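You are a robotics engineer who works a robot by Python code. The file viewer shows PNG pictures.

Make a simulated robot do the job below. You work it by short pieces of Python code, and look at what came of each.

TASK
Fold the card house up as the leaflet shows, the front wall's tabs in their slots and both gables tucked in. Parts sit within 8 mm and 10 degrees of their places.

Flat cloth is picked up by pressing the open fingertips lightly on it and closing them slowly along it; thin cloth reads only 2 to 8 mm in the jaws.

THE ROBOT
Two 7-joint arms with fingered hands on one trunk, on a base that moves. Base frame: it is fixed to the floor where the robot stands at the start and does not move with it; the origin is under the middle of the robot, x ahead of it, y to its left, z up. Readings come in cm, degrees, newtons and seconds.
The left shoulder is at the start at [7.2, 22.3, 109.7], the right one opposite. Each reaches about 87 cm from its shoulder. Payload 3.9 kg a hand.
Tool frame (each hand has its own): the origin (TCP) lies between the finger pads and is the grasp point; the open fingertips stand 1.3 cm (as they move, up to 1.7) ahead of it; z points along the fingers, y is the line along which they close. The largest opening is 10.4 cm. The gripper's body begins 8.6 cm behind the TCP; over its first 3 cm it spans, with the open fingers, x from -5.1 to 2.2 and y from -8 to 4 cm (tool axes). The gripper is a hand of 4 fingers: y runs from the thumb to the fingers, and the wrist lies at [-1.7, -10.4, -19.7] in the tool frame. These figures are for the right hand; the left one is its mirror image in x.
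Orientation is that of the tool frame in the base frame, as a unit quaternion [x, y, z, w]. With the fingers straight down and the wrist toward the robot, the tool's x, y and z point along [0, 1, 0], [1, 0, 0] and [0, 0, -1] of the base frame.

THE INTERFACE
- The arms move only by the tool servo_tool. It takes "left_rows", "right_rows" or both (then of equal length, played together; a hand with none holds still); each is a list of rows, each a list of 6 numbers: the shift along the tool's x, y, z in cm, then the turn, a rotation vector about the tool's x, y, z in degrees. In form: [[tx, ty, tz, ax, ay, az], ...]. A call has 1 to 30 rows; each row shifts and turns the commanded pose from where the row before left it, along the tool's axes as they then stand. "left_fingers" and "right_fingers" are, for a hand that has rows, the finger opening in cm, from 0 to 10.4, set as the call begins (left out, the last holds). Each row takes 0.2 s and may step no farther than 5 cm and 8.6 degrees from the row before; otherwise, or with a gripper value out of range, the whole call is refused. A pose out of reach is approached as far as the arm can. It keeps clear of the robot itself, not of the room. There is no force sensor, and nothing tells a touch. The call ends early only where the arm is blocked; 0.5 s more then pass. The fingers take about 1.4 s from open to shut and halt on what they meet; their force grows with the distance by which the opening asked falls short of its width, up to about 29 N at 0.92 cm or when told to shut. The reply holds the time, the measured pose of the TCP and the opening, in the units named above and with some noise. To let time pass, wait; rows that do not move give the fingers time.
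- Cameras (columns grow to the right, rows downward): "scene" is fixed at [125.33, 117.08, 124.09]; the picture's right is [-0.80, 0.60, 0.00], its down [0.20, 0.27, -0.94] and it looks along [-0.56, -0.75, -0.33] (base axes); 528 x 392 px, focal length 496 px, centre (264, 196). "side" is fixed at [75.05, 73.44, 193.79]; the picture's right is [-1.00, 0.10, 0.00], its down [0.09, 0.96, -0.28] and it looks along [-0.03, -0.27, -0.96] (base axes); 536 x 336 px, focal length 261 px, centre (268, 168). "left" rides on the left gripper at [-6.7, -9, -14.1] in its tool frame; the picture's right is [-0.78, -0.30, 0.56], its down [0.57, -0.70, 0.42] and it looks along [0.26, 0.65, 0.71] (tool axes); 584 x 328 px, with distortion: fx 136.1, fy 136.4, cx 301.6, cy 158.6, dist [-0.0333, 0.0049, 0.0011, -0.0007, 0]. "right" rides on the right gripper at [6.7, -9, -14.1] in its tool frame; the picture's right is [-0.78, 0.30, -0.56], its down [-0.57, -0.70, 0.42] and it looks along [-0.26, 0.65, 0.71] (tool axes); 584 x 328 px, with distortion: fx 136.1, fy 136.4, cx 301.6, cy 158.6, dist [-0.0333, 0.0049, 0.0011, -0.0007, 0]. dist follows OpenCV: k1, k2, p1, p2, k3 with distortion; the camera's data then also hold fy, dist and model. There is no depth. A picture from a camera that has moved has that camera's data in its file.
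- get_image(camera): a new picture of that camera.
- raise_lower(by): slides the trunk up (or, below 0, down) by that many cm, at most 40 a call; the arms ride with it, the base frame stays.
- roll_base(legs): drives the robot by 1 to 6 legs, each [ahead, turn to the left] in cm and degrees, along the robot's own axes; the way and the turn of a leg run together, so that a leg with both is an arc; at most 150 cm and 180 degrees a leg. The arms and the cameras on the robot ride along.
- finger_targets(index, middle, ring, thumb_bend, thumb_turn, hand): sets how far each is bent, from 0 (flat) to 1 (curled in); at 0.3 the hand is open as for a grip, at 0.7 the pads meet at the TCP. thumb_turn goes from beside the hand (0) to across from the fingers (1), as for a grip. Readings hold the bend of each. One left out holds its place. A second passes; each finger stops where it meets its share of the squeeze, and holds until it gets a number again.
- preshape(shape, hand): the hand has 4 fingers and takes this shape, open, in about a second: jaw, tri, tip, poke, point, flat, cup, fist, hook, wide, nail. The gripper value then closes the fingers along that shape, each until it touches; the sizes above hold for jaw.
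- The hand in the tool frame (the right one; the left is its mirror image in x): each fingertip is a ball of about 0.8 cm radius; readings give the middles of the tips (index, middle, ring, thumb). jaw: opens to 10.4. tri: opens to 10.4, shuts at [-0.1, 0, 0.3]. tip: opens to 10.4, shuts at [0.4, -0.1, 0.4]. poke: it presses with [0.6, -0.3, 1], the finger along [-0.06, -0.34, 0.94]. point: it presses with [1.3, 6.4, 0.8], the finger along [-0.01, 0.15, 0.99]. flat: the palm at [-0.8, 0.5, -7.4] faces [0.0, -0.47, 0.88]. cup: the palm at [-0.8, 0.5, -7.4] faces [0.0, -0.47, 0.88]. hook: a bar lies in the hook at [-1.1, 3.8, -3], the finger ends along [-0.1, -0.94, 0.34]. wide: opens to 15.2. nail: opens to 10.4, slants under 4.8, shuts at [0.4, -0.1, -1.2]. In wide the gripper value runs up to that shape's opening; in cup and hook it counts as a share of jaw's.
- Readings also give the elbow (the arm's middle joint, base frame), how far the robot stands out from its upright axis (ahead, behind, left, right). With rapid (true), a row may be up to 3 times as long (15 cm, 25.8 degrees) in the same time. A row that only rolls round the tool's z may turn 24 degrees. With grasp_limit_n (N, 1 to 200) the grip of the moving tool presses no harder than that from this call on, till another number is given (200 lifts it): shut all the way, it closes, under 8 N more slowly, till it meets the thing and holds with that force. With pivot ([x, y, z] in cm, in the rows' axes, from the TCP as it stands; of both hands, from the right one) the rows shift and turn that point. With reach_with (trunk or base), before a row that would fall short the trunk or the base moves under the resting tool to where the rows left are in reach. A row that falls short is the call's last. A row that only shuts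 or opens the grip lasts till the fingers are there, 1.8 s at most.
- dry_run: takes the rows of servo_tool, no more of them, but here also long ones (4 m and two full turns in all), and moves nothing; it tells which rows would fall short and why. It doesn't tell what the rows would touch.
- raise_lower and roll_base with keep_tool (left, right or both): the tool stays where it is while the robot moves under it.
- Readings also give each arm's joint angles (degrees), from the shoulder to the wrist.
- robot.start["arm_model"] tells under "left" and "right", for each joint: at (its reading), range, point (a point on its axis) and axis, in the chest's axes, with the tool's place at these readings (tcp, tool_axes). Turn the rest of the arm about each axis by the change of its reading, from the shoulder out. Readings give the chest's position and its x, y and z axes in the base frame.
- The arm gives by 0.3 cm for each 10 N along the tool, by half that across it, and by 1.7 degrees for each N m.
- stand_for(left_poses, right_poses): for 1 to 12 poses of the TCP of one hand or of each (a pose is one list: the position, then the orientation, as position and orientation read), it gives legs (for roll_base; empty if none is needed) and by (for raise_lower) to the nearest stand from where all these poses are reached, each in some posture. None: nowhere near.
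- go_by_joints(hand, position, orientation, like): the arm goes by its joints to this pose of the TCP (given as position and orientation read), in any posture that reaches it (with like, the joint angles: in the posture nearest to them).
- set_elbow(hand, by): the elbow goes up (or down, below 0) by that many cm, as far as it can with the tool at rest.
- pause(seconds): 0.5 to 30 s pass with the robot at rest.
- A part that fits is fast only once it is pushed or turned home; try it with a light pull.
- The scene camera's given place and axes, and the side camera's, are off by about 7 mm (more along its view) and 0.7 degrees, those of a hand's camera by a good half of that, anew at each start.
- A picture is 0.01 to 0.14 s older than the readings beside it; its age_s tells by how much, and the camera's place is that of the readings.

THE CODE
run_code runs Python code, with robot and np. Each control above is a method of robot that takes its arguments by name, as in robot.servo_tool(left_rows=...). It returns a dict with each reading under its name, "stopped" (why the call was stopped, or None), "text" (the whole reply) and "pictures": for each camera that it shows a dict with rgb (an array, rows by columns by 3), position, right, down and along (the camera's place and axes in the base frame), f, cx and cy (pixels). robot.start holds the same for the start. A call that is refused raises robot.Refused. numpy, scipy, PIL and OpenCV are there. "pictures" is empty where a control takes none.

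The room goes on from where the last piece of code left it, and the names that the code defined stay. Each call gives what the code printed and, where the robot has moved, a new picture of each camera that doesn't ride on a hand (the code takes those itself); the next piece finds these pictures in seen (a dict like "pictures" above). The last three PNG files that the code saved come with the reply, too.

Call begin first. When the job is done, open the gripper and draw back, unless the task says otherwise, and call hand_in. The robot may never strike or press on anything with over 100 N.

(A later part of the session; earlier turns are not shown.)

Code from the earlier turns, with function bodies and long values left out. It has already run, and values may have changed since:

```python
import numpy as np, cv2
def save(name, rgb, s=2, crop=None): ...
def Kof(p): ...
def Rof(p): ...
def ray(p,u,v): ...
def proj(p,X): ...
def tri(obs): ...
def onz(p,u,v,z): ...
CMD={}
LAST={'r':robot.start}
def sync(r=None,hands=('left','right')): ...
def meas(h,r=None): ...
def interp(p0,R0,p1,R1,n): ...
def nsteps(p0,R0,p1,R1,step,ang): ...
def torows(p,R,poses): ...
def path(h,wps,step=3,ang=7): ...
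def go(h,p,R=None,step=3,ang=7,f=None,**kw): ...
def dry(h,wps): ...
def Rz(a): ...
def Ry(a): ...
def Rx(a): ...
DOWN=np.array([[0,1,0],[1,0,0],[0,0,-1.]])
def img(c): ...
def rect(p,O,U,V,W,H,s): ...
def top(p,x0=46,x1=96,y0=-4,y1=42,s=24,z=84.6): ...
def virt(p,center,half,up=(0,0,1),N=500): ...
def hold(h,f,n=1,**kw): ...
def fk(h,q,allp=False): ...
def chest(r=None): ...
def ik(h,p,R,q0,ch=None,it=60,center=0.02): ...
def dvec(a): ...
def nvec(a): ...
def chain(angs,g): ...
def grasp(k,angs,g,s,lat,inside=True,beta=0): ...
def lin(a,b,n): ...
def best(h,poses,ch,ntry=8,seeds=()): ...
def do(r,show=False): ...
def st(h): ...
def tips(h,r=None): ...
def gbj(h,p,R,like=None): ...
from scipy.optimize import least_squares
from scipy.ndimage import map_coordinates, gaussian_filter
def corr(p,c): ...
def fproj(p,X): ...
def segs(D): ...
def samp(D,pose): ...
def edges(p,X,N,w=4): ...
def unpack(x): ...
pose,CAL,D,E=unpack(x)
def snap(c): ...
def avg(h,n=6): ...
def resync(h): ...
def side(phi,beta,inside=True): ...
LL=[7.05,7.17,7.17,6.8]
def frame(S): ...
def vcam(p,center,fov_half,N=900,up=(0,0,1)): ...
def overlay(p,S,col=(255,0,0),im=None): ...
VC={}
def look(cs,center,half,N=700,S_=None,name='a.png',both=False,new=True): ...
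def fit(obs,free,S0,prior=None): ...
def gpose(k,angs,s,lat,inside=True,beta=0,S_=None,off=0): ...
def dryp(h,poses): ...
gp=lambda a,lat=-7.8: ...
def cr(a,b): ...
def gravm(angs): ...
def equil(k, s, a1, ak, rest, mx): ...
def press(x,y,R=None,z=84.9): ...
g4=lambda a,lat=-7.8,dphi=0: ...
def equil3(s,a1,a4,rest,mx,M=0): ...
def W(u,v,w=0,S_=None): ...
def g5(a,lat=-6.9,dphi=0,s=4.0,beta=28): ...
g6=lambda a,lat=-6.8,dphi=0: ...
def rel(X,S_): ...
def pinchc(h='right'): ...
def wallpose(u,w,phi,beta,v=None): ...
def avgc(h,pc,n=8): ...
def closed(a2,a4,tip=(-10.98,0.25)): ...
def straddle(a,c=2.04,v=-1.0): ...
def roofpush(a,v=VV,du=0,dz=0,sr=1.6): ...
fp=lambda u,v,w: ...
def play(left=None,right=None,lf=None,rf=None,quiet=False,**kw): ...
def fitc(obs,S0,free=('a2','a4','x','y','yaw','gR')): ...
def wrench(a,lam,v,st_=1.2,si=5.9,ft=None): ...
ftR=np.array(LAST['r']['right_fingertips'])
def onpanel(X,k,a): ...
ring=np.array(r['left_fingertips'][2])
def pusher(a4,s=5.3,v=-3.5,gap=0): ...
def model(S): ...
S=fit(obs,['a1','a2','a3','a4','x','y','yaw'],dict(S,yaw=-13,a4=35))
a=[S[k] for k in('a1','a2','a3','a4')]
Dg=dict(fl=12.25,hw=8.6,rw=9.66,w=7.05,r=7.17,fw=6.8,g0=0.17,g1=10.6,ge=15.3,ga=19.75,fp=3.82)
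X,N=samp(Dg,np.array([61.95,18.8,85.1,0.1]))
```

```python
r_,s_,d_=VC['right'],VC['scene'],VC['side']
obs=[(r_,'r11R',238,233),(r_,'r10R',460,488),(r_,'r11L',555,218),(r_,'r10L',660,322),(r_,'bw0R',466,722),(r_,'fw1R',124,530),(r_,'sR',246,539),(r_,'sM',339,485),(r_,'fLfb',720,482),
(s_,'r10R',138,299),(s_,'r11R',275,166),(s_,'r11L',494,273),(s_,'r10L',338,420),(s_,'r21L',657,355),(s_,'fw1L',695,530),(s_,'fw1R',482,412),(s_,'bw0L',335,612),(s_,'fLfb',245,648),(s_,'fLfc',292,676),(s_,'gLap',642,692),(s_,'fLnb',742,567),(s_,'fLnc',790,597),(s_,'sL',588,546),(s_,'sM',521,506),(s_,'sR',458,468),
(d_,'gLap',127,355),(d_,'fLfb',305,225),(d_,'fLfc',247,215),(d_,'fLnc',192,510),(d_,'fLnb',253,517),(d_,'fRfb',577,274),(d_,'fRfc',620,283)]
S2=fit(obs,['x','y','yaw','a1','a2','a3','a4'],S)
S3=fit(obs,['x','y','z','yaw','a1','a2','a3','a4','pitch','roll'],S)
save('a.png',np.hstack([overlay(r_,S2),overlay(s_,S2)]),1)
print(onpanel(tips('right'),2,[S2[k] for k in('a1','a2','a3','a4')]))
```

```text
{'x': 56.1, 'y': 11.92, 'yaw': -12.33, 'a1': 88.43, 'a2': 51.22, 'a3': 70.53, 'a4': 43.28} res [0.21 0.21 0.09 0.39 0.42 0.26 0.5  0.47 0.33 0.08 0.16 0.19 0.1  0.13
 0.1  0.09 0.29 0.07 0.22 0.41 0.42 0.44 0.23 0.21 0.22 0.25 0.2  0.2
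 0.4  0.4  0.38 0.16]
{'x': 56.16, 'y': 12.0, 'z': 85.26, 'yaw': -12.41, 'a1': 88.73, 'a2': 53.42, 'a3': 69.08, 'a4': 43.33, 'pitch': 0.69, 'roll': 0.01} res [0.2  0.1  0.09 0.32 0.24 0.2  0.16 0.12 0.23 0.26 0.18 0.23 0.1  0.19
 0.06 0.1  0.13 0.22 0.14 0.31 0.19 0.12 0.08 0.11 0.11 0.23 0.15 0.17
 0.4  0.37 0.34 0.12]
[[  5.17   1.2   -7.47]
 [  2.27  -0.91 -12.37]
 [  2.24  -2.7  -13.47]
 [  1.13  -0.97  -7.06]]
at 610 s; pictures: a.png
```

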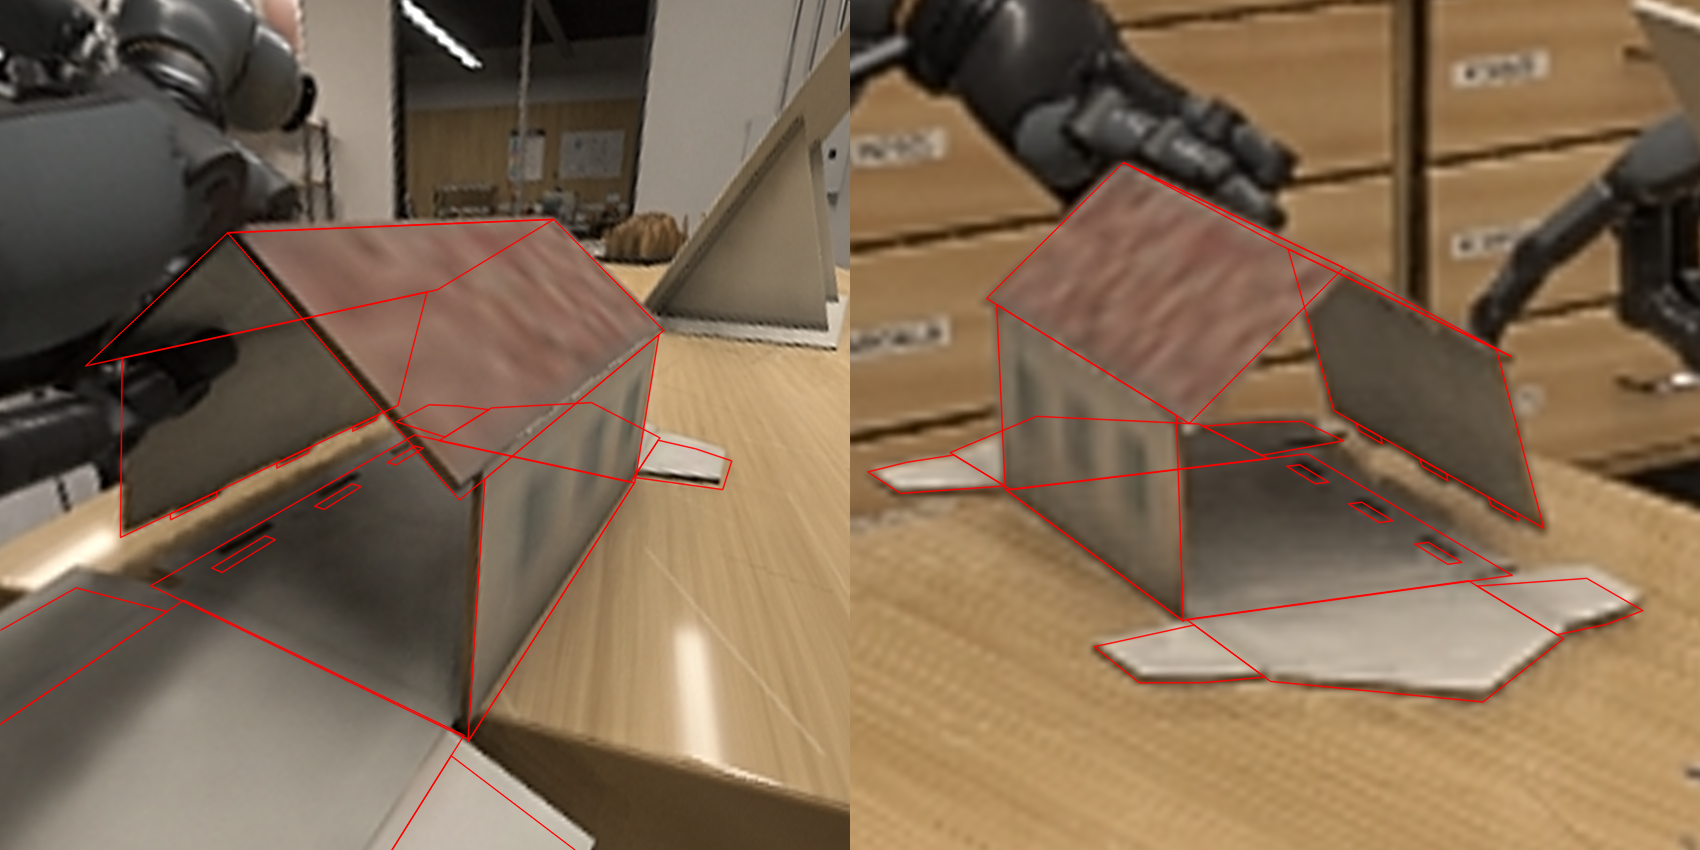

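```python
S.update(S2); S['x']=56.1; S['y']=11.95
a=[S[k] for k in('a1','a2','a3','a4')]
print(onpanel(tips('right'),2,a))
af=[88,49,82,43]
p1=wrench([88,50,76,43],-66,-6.8,ft=ftR); p2=wrench(af,-54,-7.0,ft=ftR); p3=wrench(af,-54,-13.5,ft=ftR)
ps=path('right',[p1,p2],step=0.4,ang=3)
print(CMD['right'][0],p1[0],p2[0],p3[0],len(ps))
dryp('right',ps+path('right',[p2,p3],step=2)[-3:])
```

```text
[[  5.89   0.78  -6.76]
 [  3.    -1.33 -11.67]
 [  2.98  -3.13 -12.77]
 [  1.85  -1.39  -6.36]]
[45.76  7.01 95.21] [46.28  6.81 95.07] [46.47  6.56 94.77] [45.08  0.21 94.77] 12
every row is in reach
at 610 s; pictures: scene, side
```

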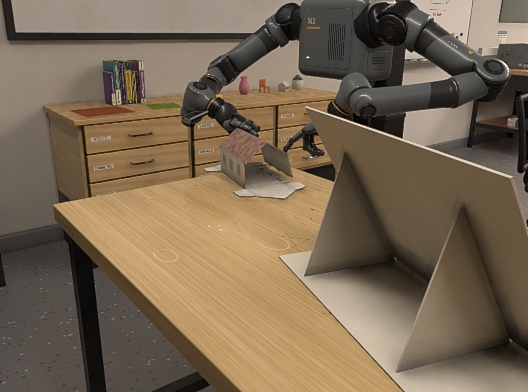

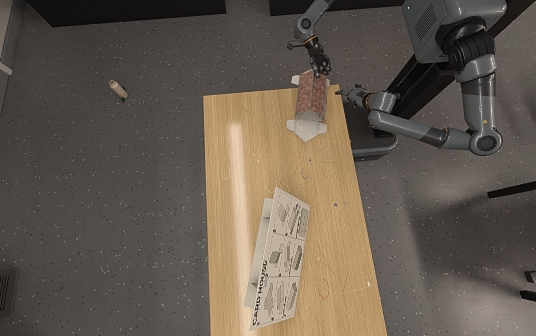

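```python
play(right=ps)
S.update(a1=88,a2=49,a3=82,a4=43)
look(['right','scene'],W(-6,0,4),dict(right=15,scene=14),N=800,S_=S,both=True,name='a.png')
```

```text
right at [46.43  6.58 94.76] err [-0.04  0.02 -0.01] ang 0.3 w 3.44 q [ 34.  49. -59. 100. -77.  40. -44.]
at 613 s; pictures: scene, side, a.png
```

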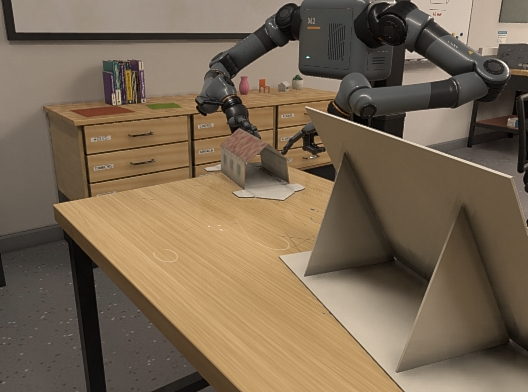

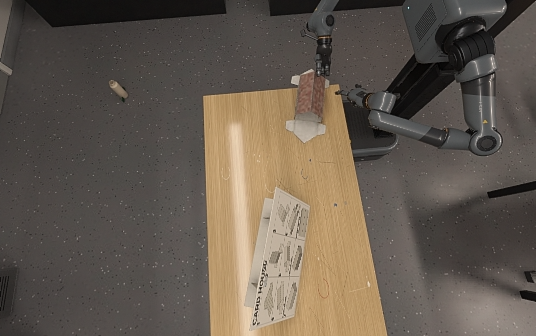

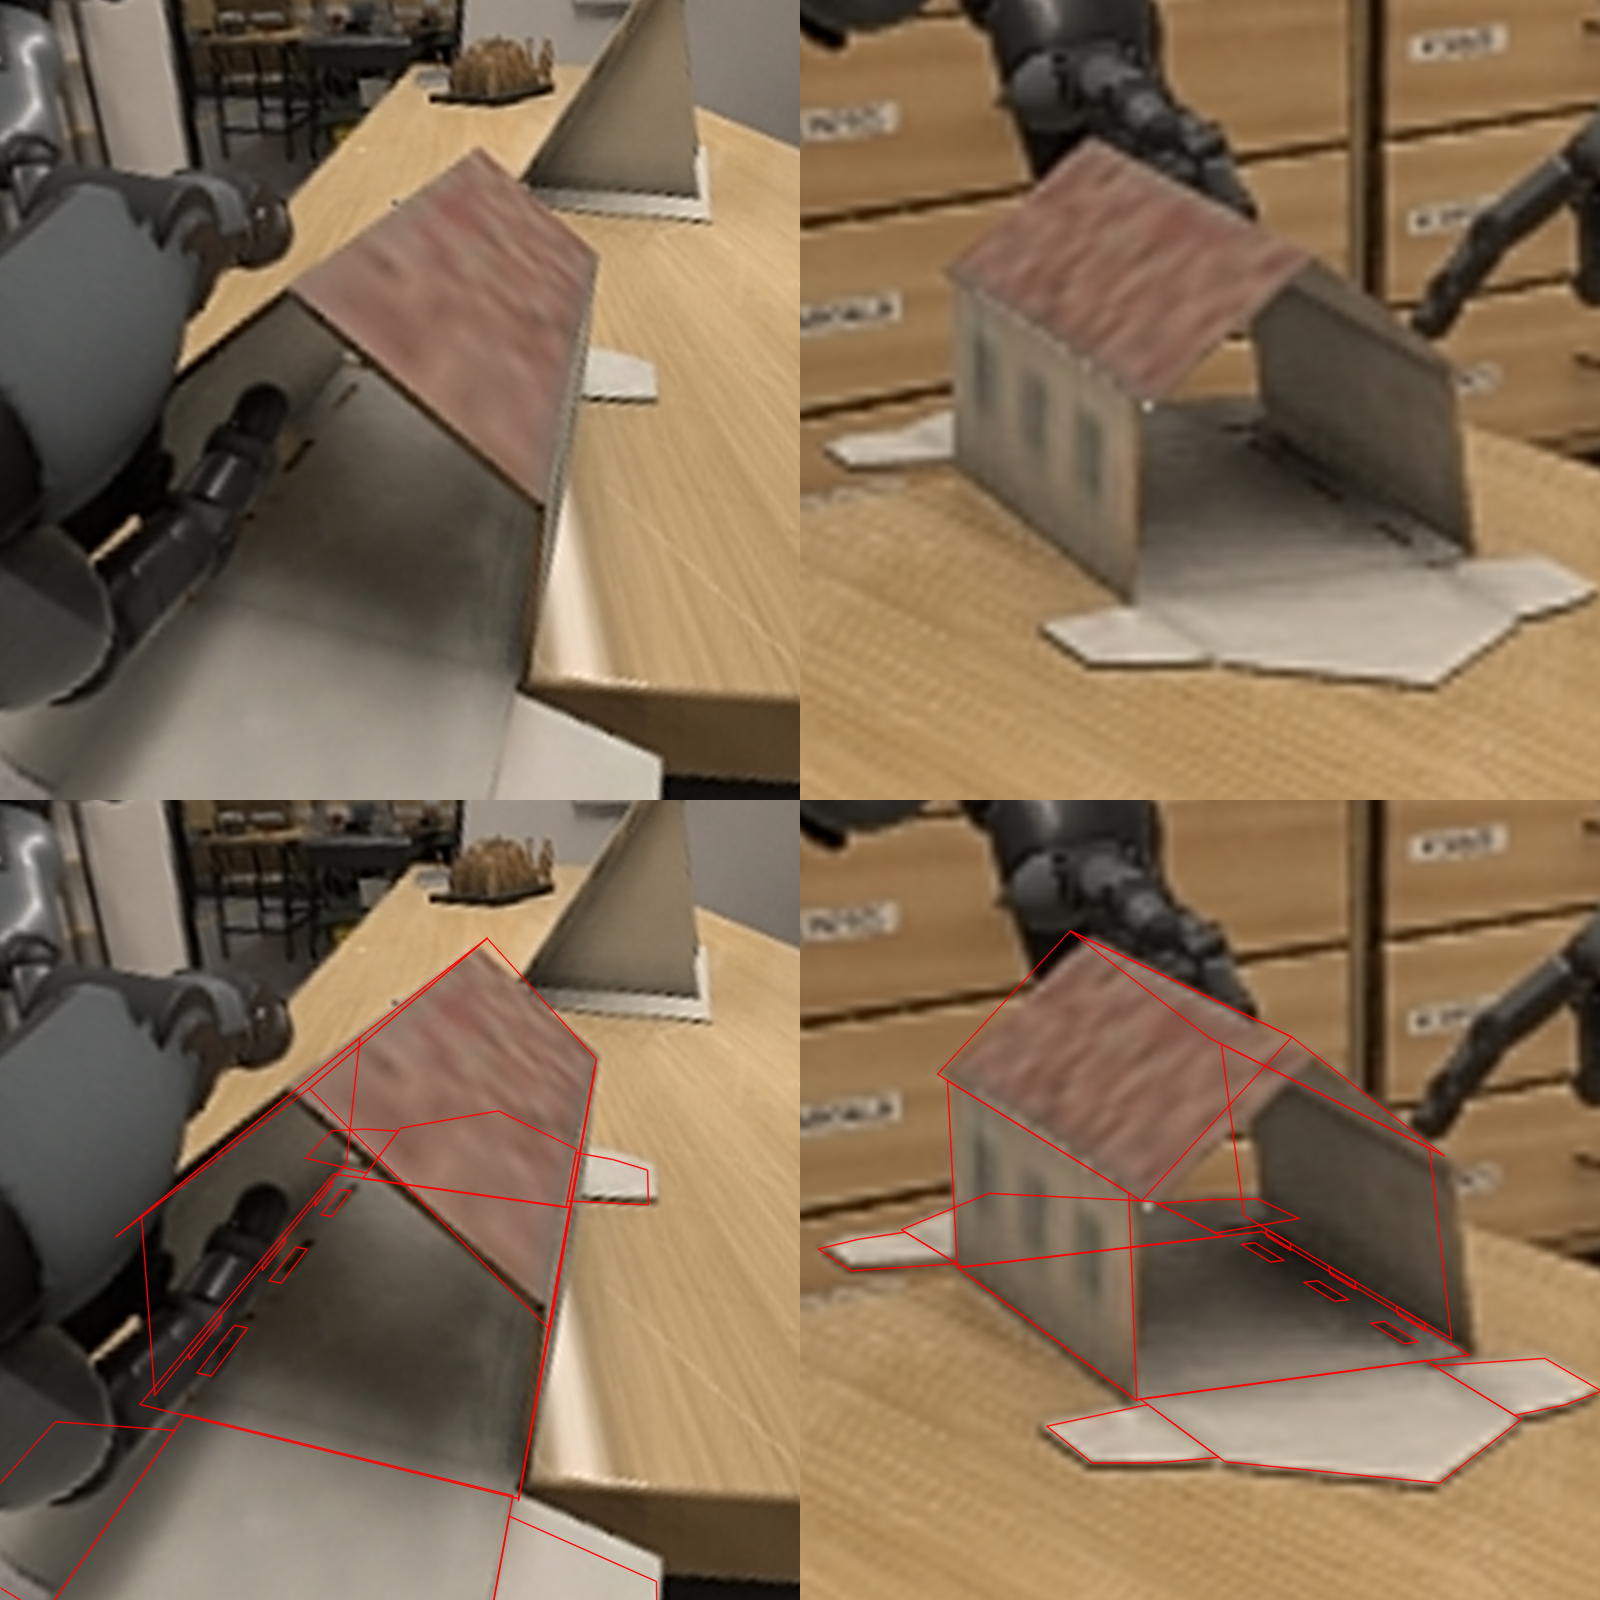

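```python
r_,s_=VC['right'],VC['scene']
obs=[(s_,'r10R',145,272),(s_,'r11R',285,138),(s_,'r11L',510,255),(s_,'r10L',345,403),(s_,'r21L',655,362),(s_,'fw1L',675,555),(s_,'bw0L',338,600),(s_,'fLfb',242,630),(s_,'fLfc',288,664),(s_,'gLap',637,686),(s_,'sL',594,535),(s_,'sM',524,490),(s_,'fLnc',795,590),
(r_,'r11R',290,290),(r_,'r10R',543,510),(r_,'r11L',478,148),(r_,'r10L',598,258),(r_,'bw0R',527,690),(r_,'fLfb',656,400),(r_,'sM',299,456),(r_,'sL',345,396)]
S2=fit(obs,['x','y','yaw','a1','a2','a3','a4'],S)
S3=fit(obs,['x','y','z','yaw','a1','a2','a3','a4','pitch'],S)
for s in (S2,S3):
    print(chain([s[k] for k in('a1','a2','a3','a4')],dict(x1=0,yc=0,zh=0,L=LL)))
S.update(S2); print(onpanel(tips('right'),2,[S[k] for k in('a1','a2','a3','a4')]))
save('a.png',np.hstack([overlay(r_,S2),overlay(s_,S2)]),1)
```

```text
{'x': 56.4, 'y': 12.27, 'yaw': -12.7, 'a1': 90.57, 'a2': 50.61, 'a3': 77.96, 'a4': 40.71} res [0.12 0.16 0.18 0.05 0.28 0.18 0.22 0.   0.1  0.09 0.06 0.17 0.25 0.18
 0.15 0.13 0.14 0.04 0.13 0.14 0.13]
{'x': 56.41, 'y': 12.27, 'z': 85.11, 'yaw': -12.72, 'a1': 90.77, 'a2': 51.31, 'a3': 77.55, 'a4': 40.57, 'pitch': 0.3} res [0.06 0.15 0.19 0.07 0.29 0.17 0.2  0.05 0.07 0.07 0.09 0.05 0.16 0.15
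 0.1  0.14 0.17 0.04 0.08 0.06 0.02]
([array([0, 0, 0]), array([-0.07,  0.  ,  7.05]), array([-5.66,  0.  , 11.54]), array([-11.22,   0.  ,   7.02]), array([-12.42,   0.  ,   0.32])], array([ 90.57, 141.18, 219.14, 259.85]))
([array([0, 0, 0]), array([-0.09,  0.  ,  7.05]), array([-5.75,  0.  , 11.46]), array([-11.27,   0.  ,   6.88]), array([-12.43,   0.  ,   0.18])], array([ 90.77, 142.08, 219.63, 260.2 ]))
[[  4.77   1.74  -7.3 ]
 [  3.63  -1.5  -12.22]
 [  4.51  -3.17 -13.15]
 [  1.22  -1.91  -7.38]]
at 613 s; pictures: a.png
```

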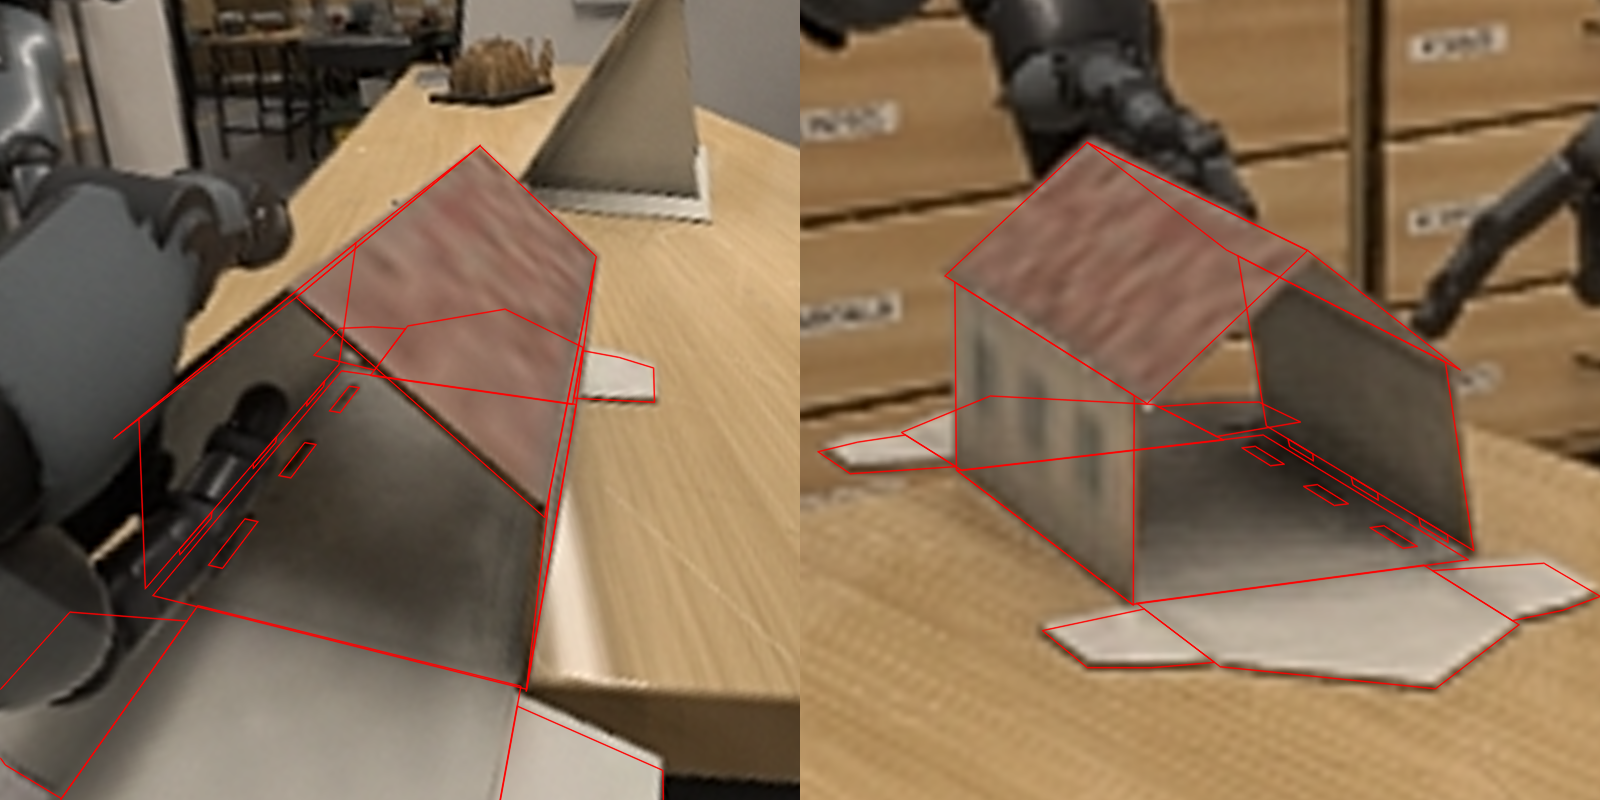

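```python
aw=[89,51,70,42]
ps=path('right',[wrench([90,51,76,41],-72,-6.6,ft=ftR),wrench(aw,-78,-6.6,ft=ftR)],step=0.4,ang=3)
play(right=ps)
a=list(aw); S.update(a1=89,a2=51,a3=70,a4=42)
do(robot.finger_targets(index=0.95,middle=0.95,hand='left')); do(robot.pause(seconds=0.7))
print(np.array(LAST['r']['left_fingertips']))
RF=Rz(-64-6)@DOWN
pl=path('left',[pusher(42,v=-6,gap=2.5),pusher(42,v=-6,gap=0.5)]+[pusher(x,v=-6) for x in (50,60,70,82)],step=1.0)
dryp('left',pl); print([np.round(p[0],1) for p in pl[::3]])
look(['right','scene'],W(-6,0,4),dict(right=15,scene=14),N=800,S_=S,both=True,name='a.png')
```

```text
right at [46.2   7.53 95.19] err [-0.05  0.07 -0.02] ang 0.4 w 3.44 q [ 35.  42. -58.  88. -57.  57. -36.]
[[-0.65 -1.22 -4.68]
 [ 1.06 -1.12 -4.74]
 [ 3.69  8.58 -1.35]
 [-4.05  5.64 -4.75]]
every row is in reach
[array([32. , 17.3, 88.3]), array([34.3, 16.3, 87.2]), array([36.4, 15.9, 86.5]), array([38.4, 15.4, 86.6])]
at 618 s; pictures: scene, side, a.png
```

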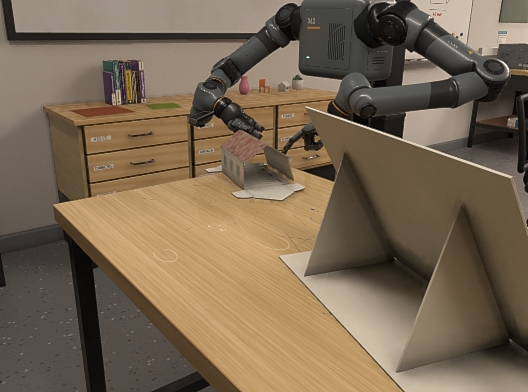

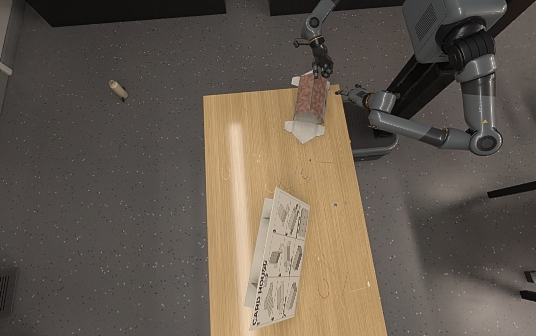

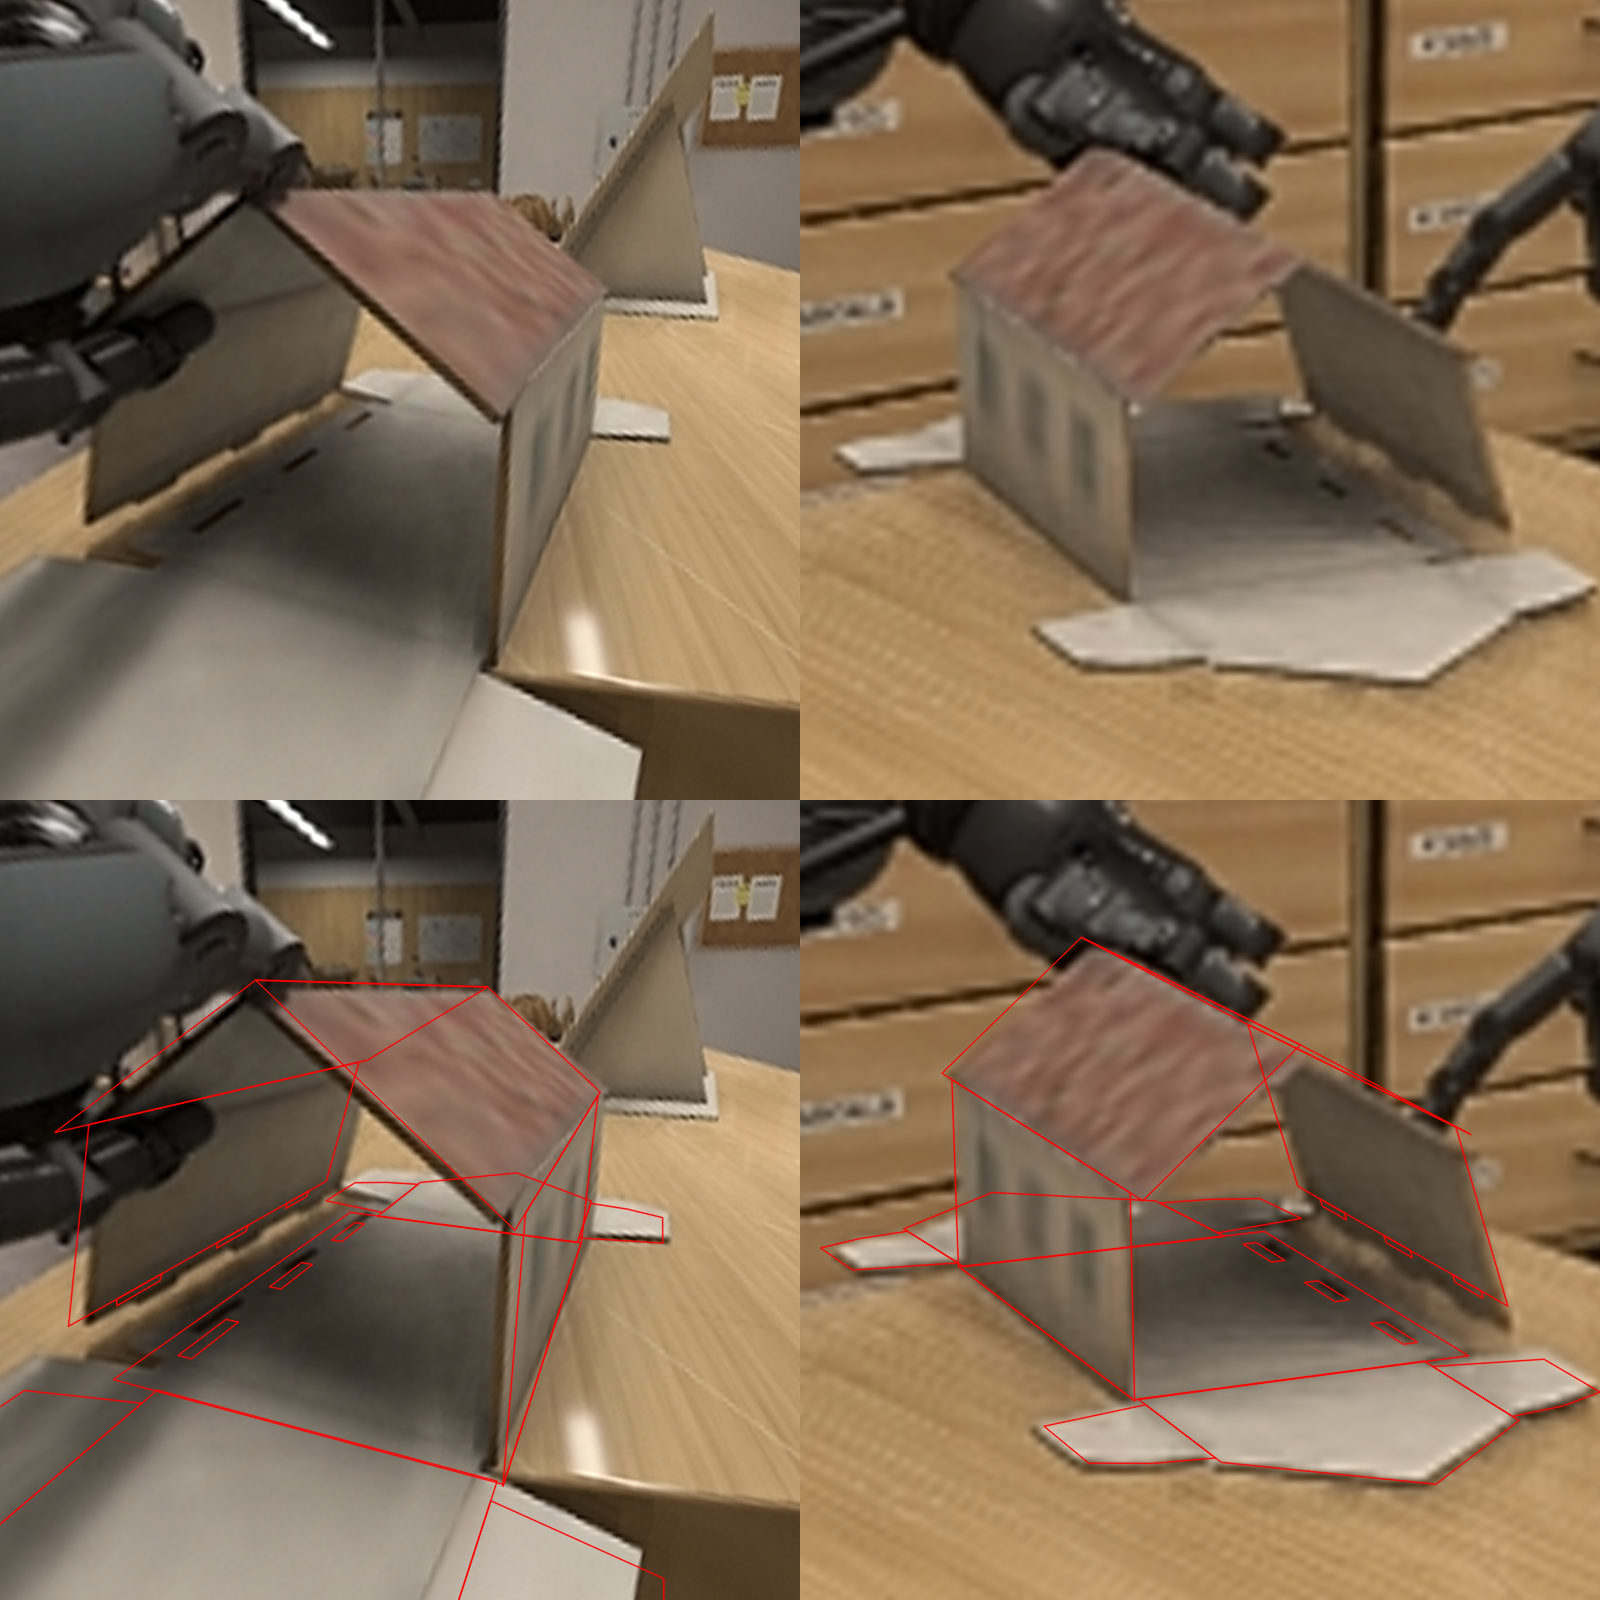

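```python
r_,s_=VC['right'],VC['scene']
def O(c,txt):
    out=[]
    for t in txt.split(';'):
        n,u,v=t.split(); out.append((VC[c],n,float(u),float(v)))
    return out
A4=lambda s=None:[(s or S)[k] for k in('a1','a2','a3','a4')]
obs=O('scene','r10R 150 277;r11R 300 147;r11L 503 262;r10L 337 400;r21L 668 357;fw1L 710 528;fw1R 510 405;bw0L 332 600;fLfb 233 630;fLfc 280 663;gLap 625 682;sL 594 528;sM 532 488;sR 478 448')+O('right','r11R 257 192;r10R 498 418;r11L 497 193;r10L 606 290;bw0R 494 672;fLfb 669 439;sR 217 516;sM 300 459;fw1R 86 522;fw1L 338 388')
S2=fit(obs,['x','y','yaw','a1','a2','a3','a4'],S); S.update(S2); a=A4()
print(onpanel(tips('right'),2,a)); print(chain(a,dict(x1=0,yc=0,zh=0,L=LL)))
RF=Rz(-72)@DOWN
pl=path('left',[pusher(a[3],v=-6.3,gap=2.5),pusher(a[3],v=-6.3,gap=0.5)]+[pusher(x,v=-6.3) for x in (50,60,68)],step=0.7)
if dryp('left',pl): play(left=pl)
S['a4']=68
look(['right','scene'],W(-6,0,4),dict(right=15,scene=14),N=800,S_=S,both=True,name='a.png')
```

```text
{'x': 56.44, 'y': 12.63, 'yaw': -14.64, 'a1': 88.21, 'a2': 54.36, 'a3': 70.18, 'a4': 39.21} res [0.12 0.08 0.2  0.15 0.08 0.03 0.1  0.14 0.15 0.13 0.3  0.4  0.31 0.3
 0.11 0.16 0.17 0.14 0.04 0.13 0.36 0.38 0.18 0.07]
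[[  5.6    0.66  -7.2 ]
 [  2.99  -1.78 -12.04]
 [  3.    -3.67 -12.97]
 [  0.84  -1.12  -7.09]]
([array([0, 0, 0]), array([0.22, 0.  , 7.05]), array([-5.47,  0.  , 11.4 ]), array([-11.5 ,   0.  ,   7.53]), array([-13.61,   0.  ,   1.06])], array([ 88.21, 142.57, 212.75, 251.96]))
every row is in reach
left at [37.36 16.45 85.78] err [-0.15  0.08 -0.11] ang 0.3 w 6.07 q [  -6.   55.  -17.  114. -103.   61.  127.]
at 621 s; pictures: scene, side, a.png
```

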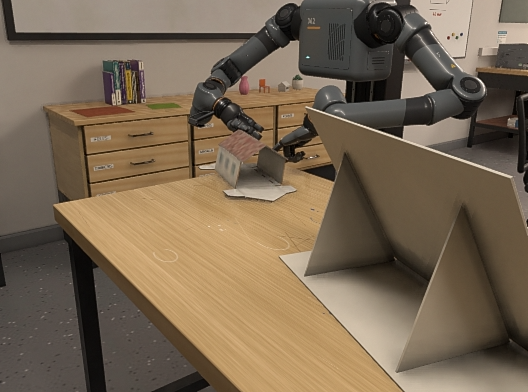

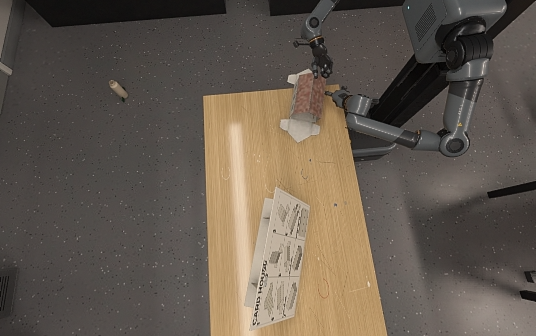

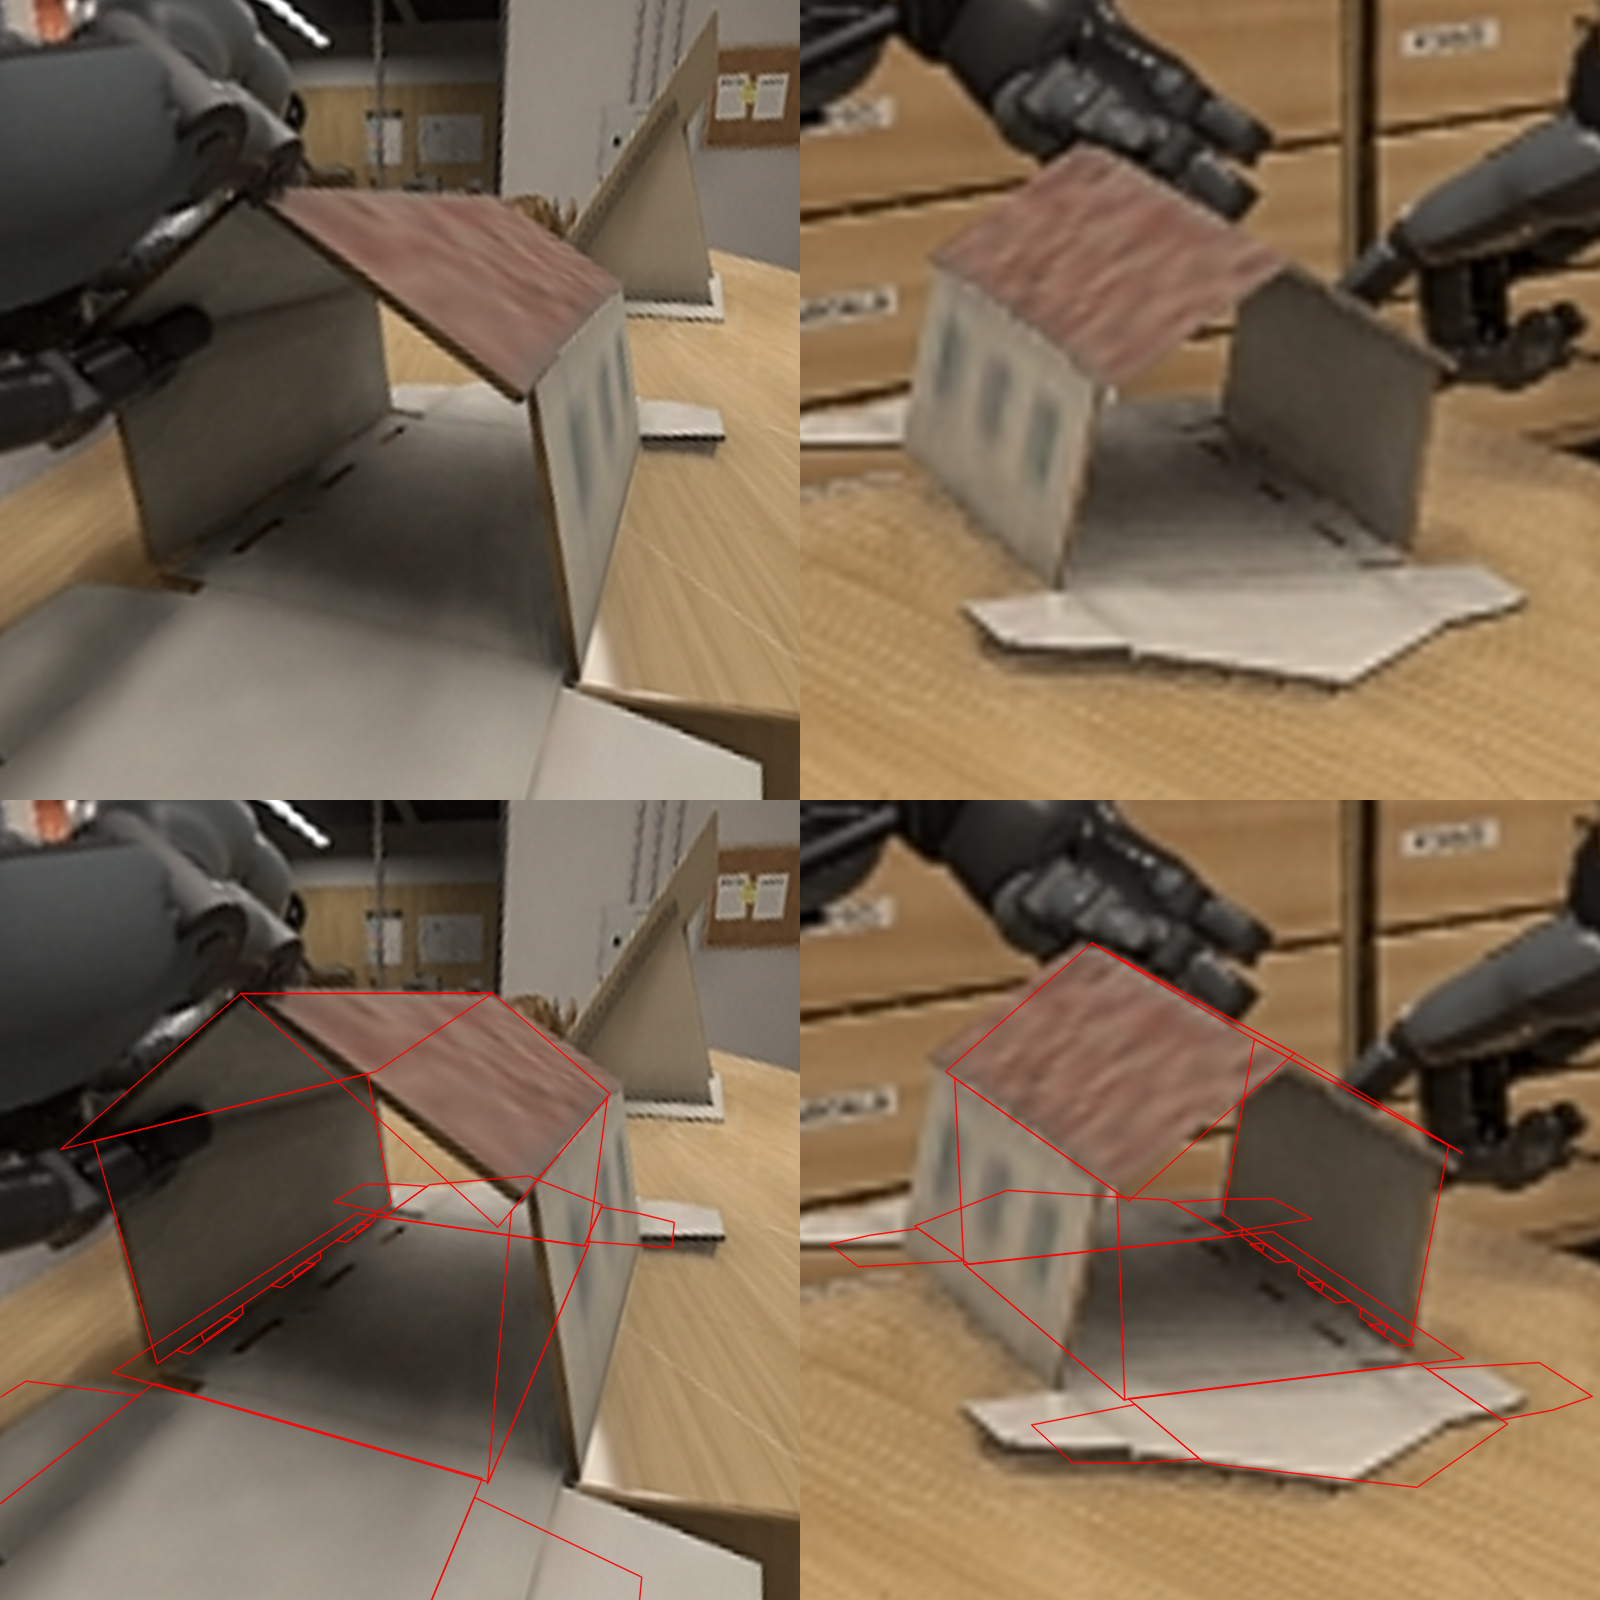

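```python
pl=path('left',[pusher(x,v=-6.3) for x in (60,50)]+[pusher(40,v=-6.3,gap=1.5)],step=0.5)
play(left=pl)
S['a4']=42
look(['right','scene'],W(-5,0,4),dict(right=15,scene=14),N=800,S_=S,both=True,name='a.png')
```

```text
left at [33.59 17.58 87.05] err [-0.09  0.21  0.13] ang 0.3 w 6.07 q [ -15.   59.  -12.  121. -101.   59.  127.]
at 623 s; pictures: scene, side, a.png
```

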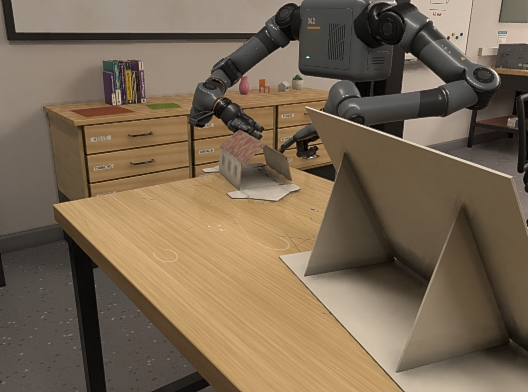

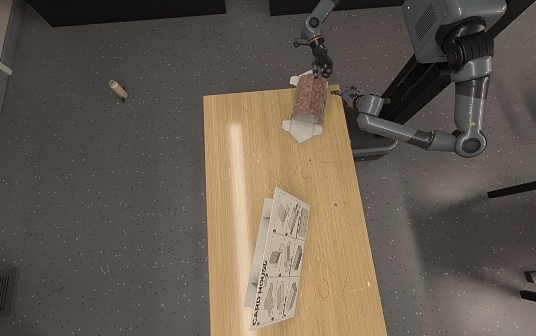

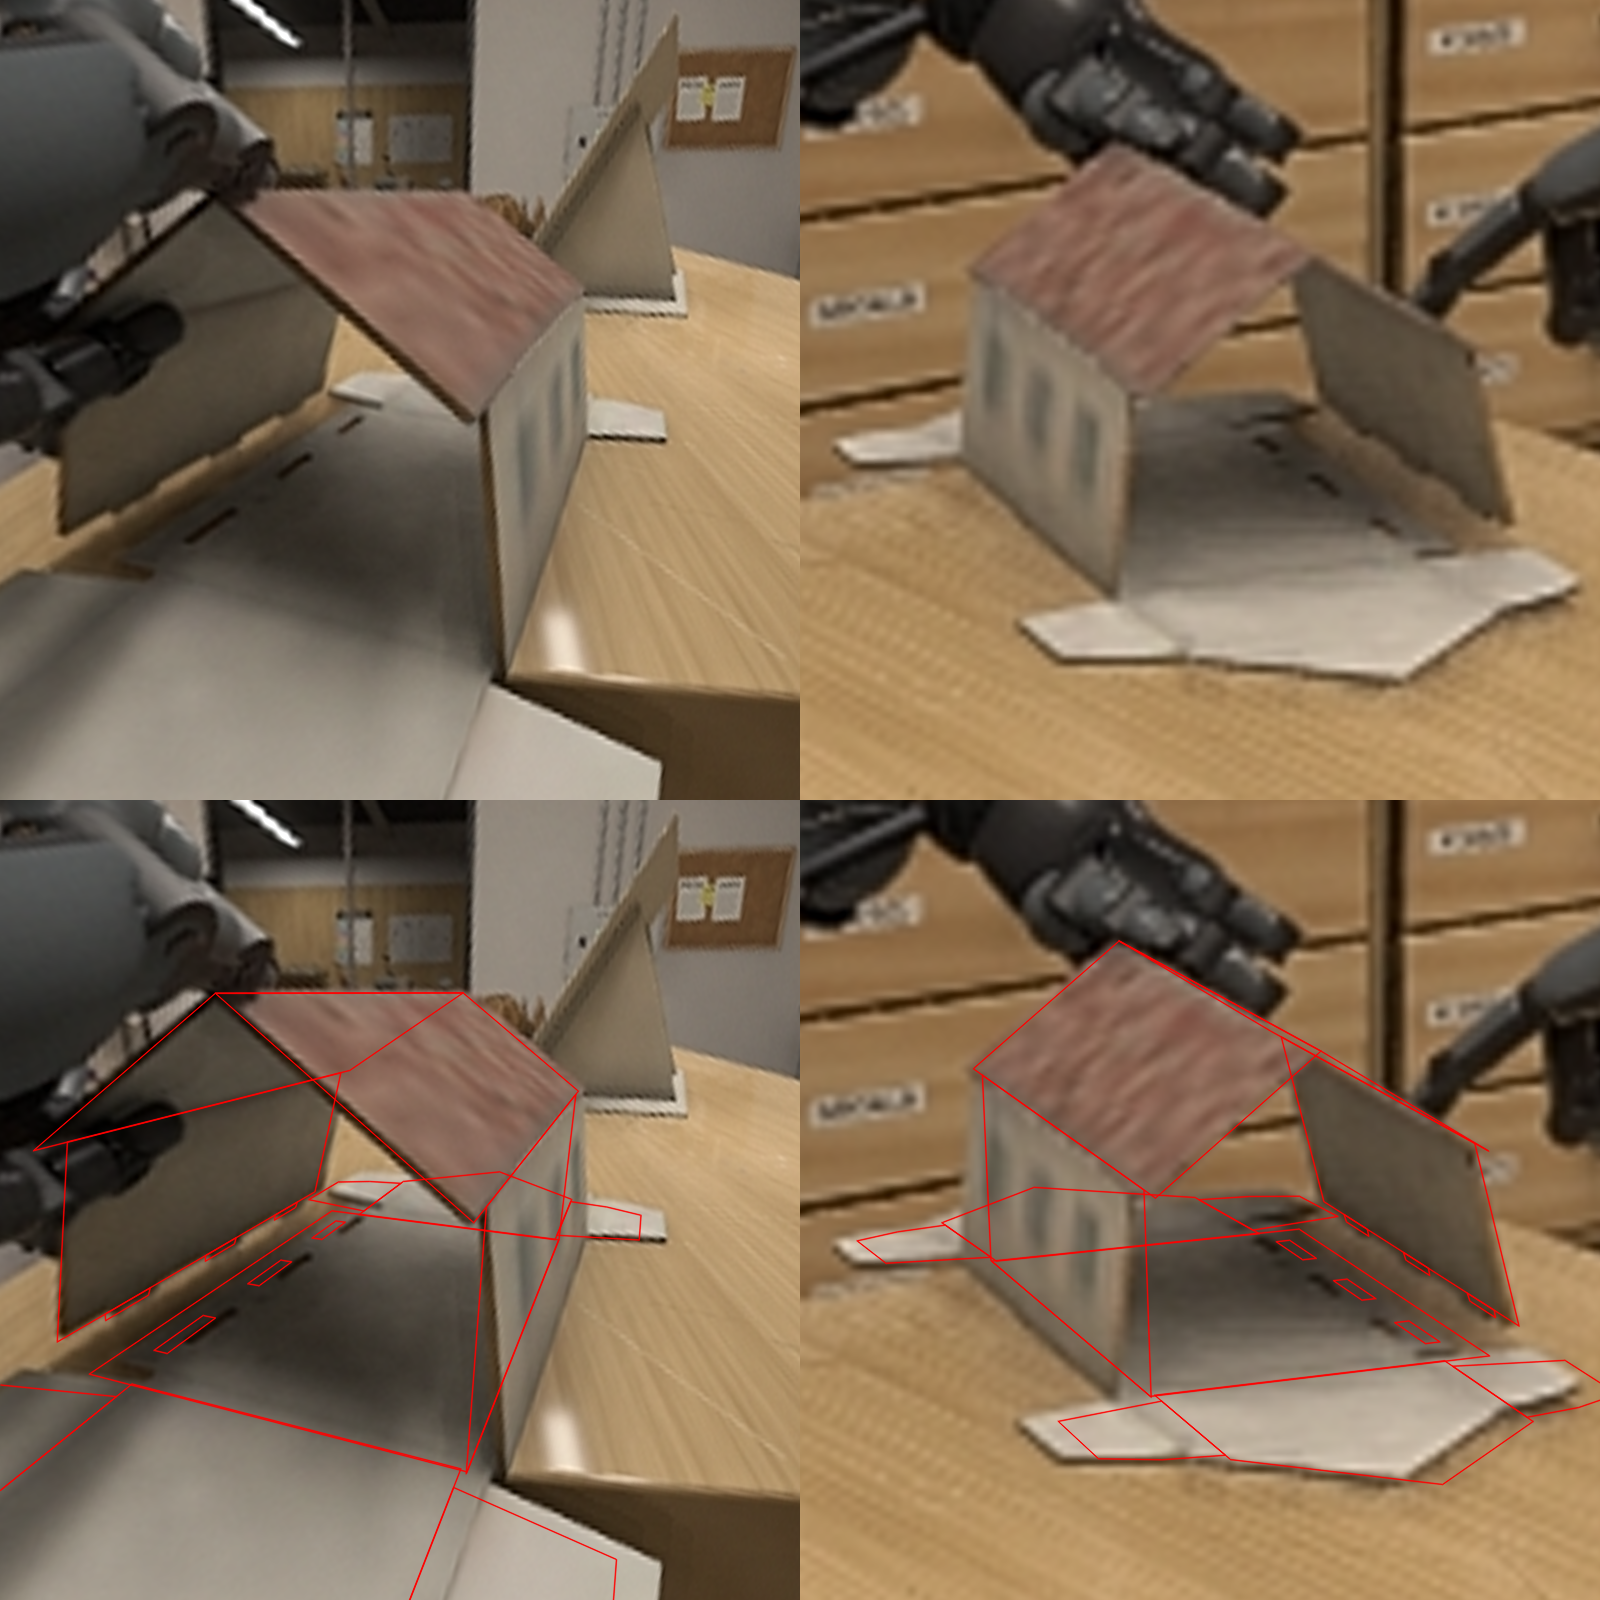

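```python
obs=O('scene','r10R 165 272;r11R 318 143;r11L 517 260;r10L 345 397;r21L 680 355;fw1L 712 525;fw1R 525 405;bw0L 318 598;fLfb 220 625;fLfc 262 660;gLap 608 680;sL 585 526;sM 525 486;sR 468 444')+O('right','r11R 222 192;r10R 472 422;r11L 470 193;r10L 586 292;bw0R 504 680;fLfb 666 440;sR 210 525;sM 294 465;fw1R 62 534;fw1L 322 392')
S2=fit(obs,['x','y','yaw','a1','a2','a3','a4'],S); S.update(S2); a=A4()
print(onpanel(tips('right'),2,a)); print(chain(a,dict(x1=0,yc=0,zh=0,L=LL)))
aw=[87,48,66,40]
# keep the same relative grip: move the hand rigidly with roof2
def r2frame(a,S_=None):
    H,ph=chain(a,dict(x1=0,yc=0,zh=0,L=LL)); o,Rf=frame(S_ or S); return o+Rf@H[2],Rf@Ry(-ph[2])
o0,R0=r2frame(a); o1,R1=r2frame(aw); p,R=CMD['right']
pn=(o1+R1@R0.T@(p-o0),R1@R0.T@R); print(p,pn[0],wrench(aw,-80,-7,ft=ftR)[0])
ps=path('right',[pn],step=0.3,ang=2); dryp('right',ps)
go('left',CMD['left'][0]+[-1.5,0.4,1.5],quiet=True)
play(right=ps)
S.update(a1=87,a2=48,a3=66,a4=40)
look(['right','scene'],W(-5,0,4),dict(right=15,scene=14),N=800,S_=S,both=True,name='a.png')
```

```text
{'x': 57.46, 'y': 12.37, 'yaw': -15.31, 'a1': 94.82, 'a2': 48.25, 'a3': 69.19, 'a4': 42.37} res [0.2  0.04 0.25 0.08 0.1  0.12 0.1  0.08 0.09 0.09 0.31 0.37 0.28 0.37
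 0.09 0.16 0.05 0.03 0.07 0.15 0.39 0.39 0.18 0.11]
[[  5.67   0.48  -7.25]
 [  2.95  -1.89 -12.13]
 [  2.97  -3.77 -13.08]
 [  0.81  -1.24  -7.24]]
([array([0, 0, 0]), array([-0.59,  0.  ,  7.03]), array([-6.32,  0.  , 11.33]), array([-12.39,   0.  ,   7.51]), array([-14.19,   0.  ,   0.95])], array([ 94.82, 143.07, 212.26, 254.63]))
[46.25  7.46 95.21] [47.66  7.08 96.64] [47.47  7.51 96.24]
every row is in reach
right at [47.67  7.05 96.58] err [ 0.01 -0.03 -0.06] ang 0.4 w 3.24 q [ 36.  40. -56.  82. -49.  64. -33.]
at 626 s; pictures: scene, side, a.png
```

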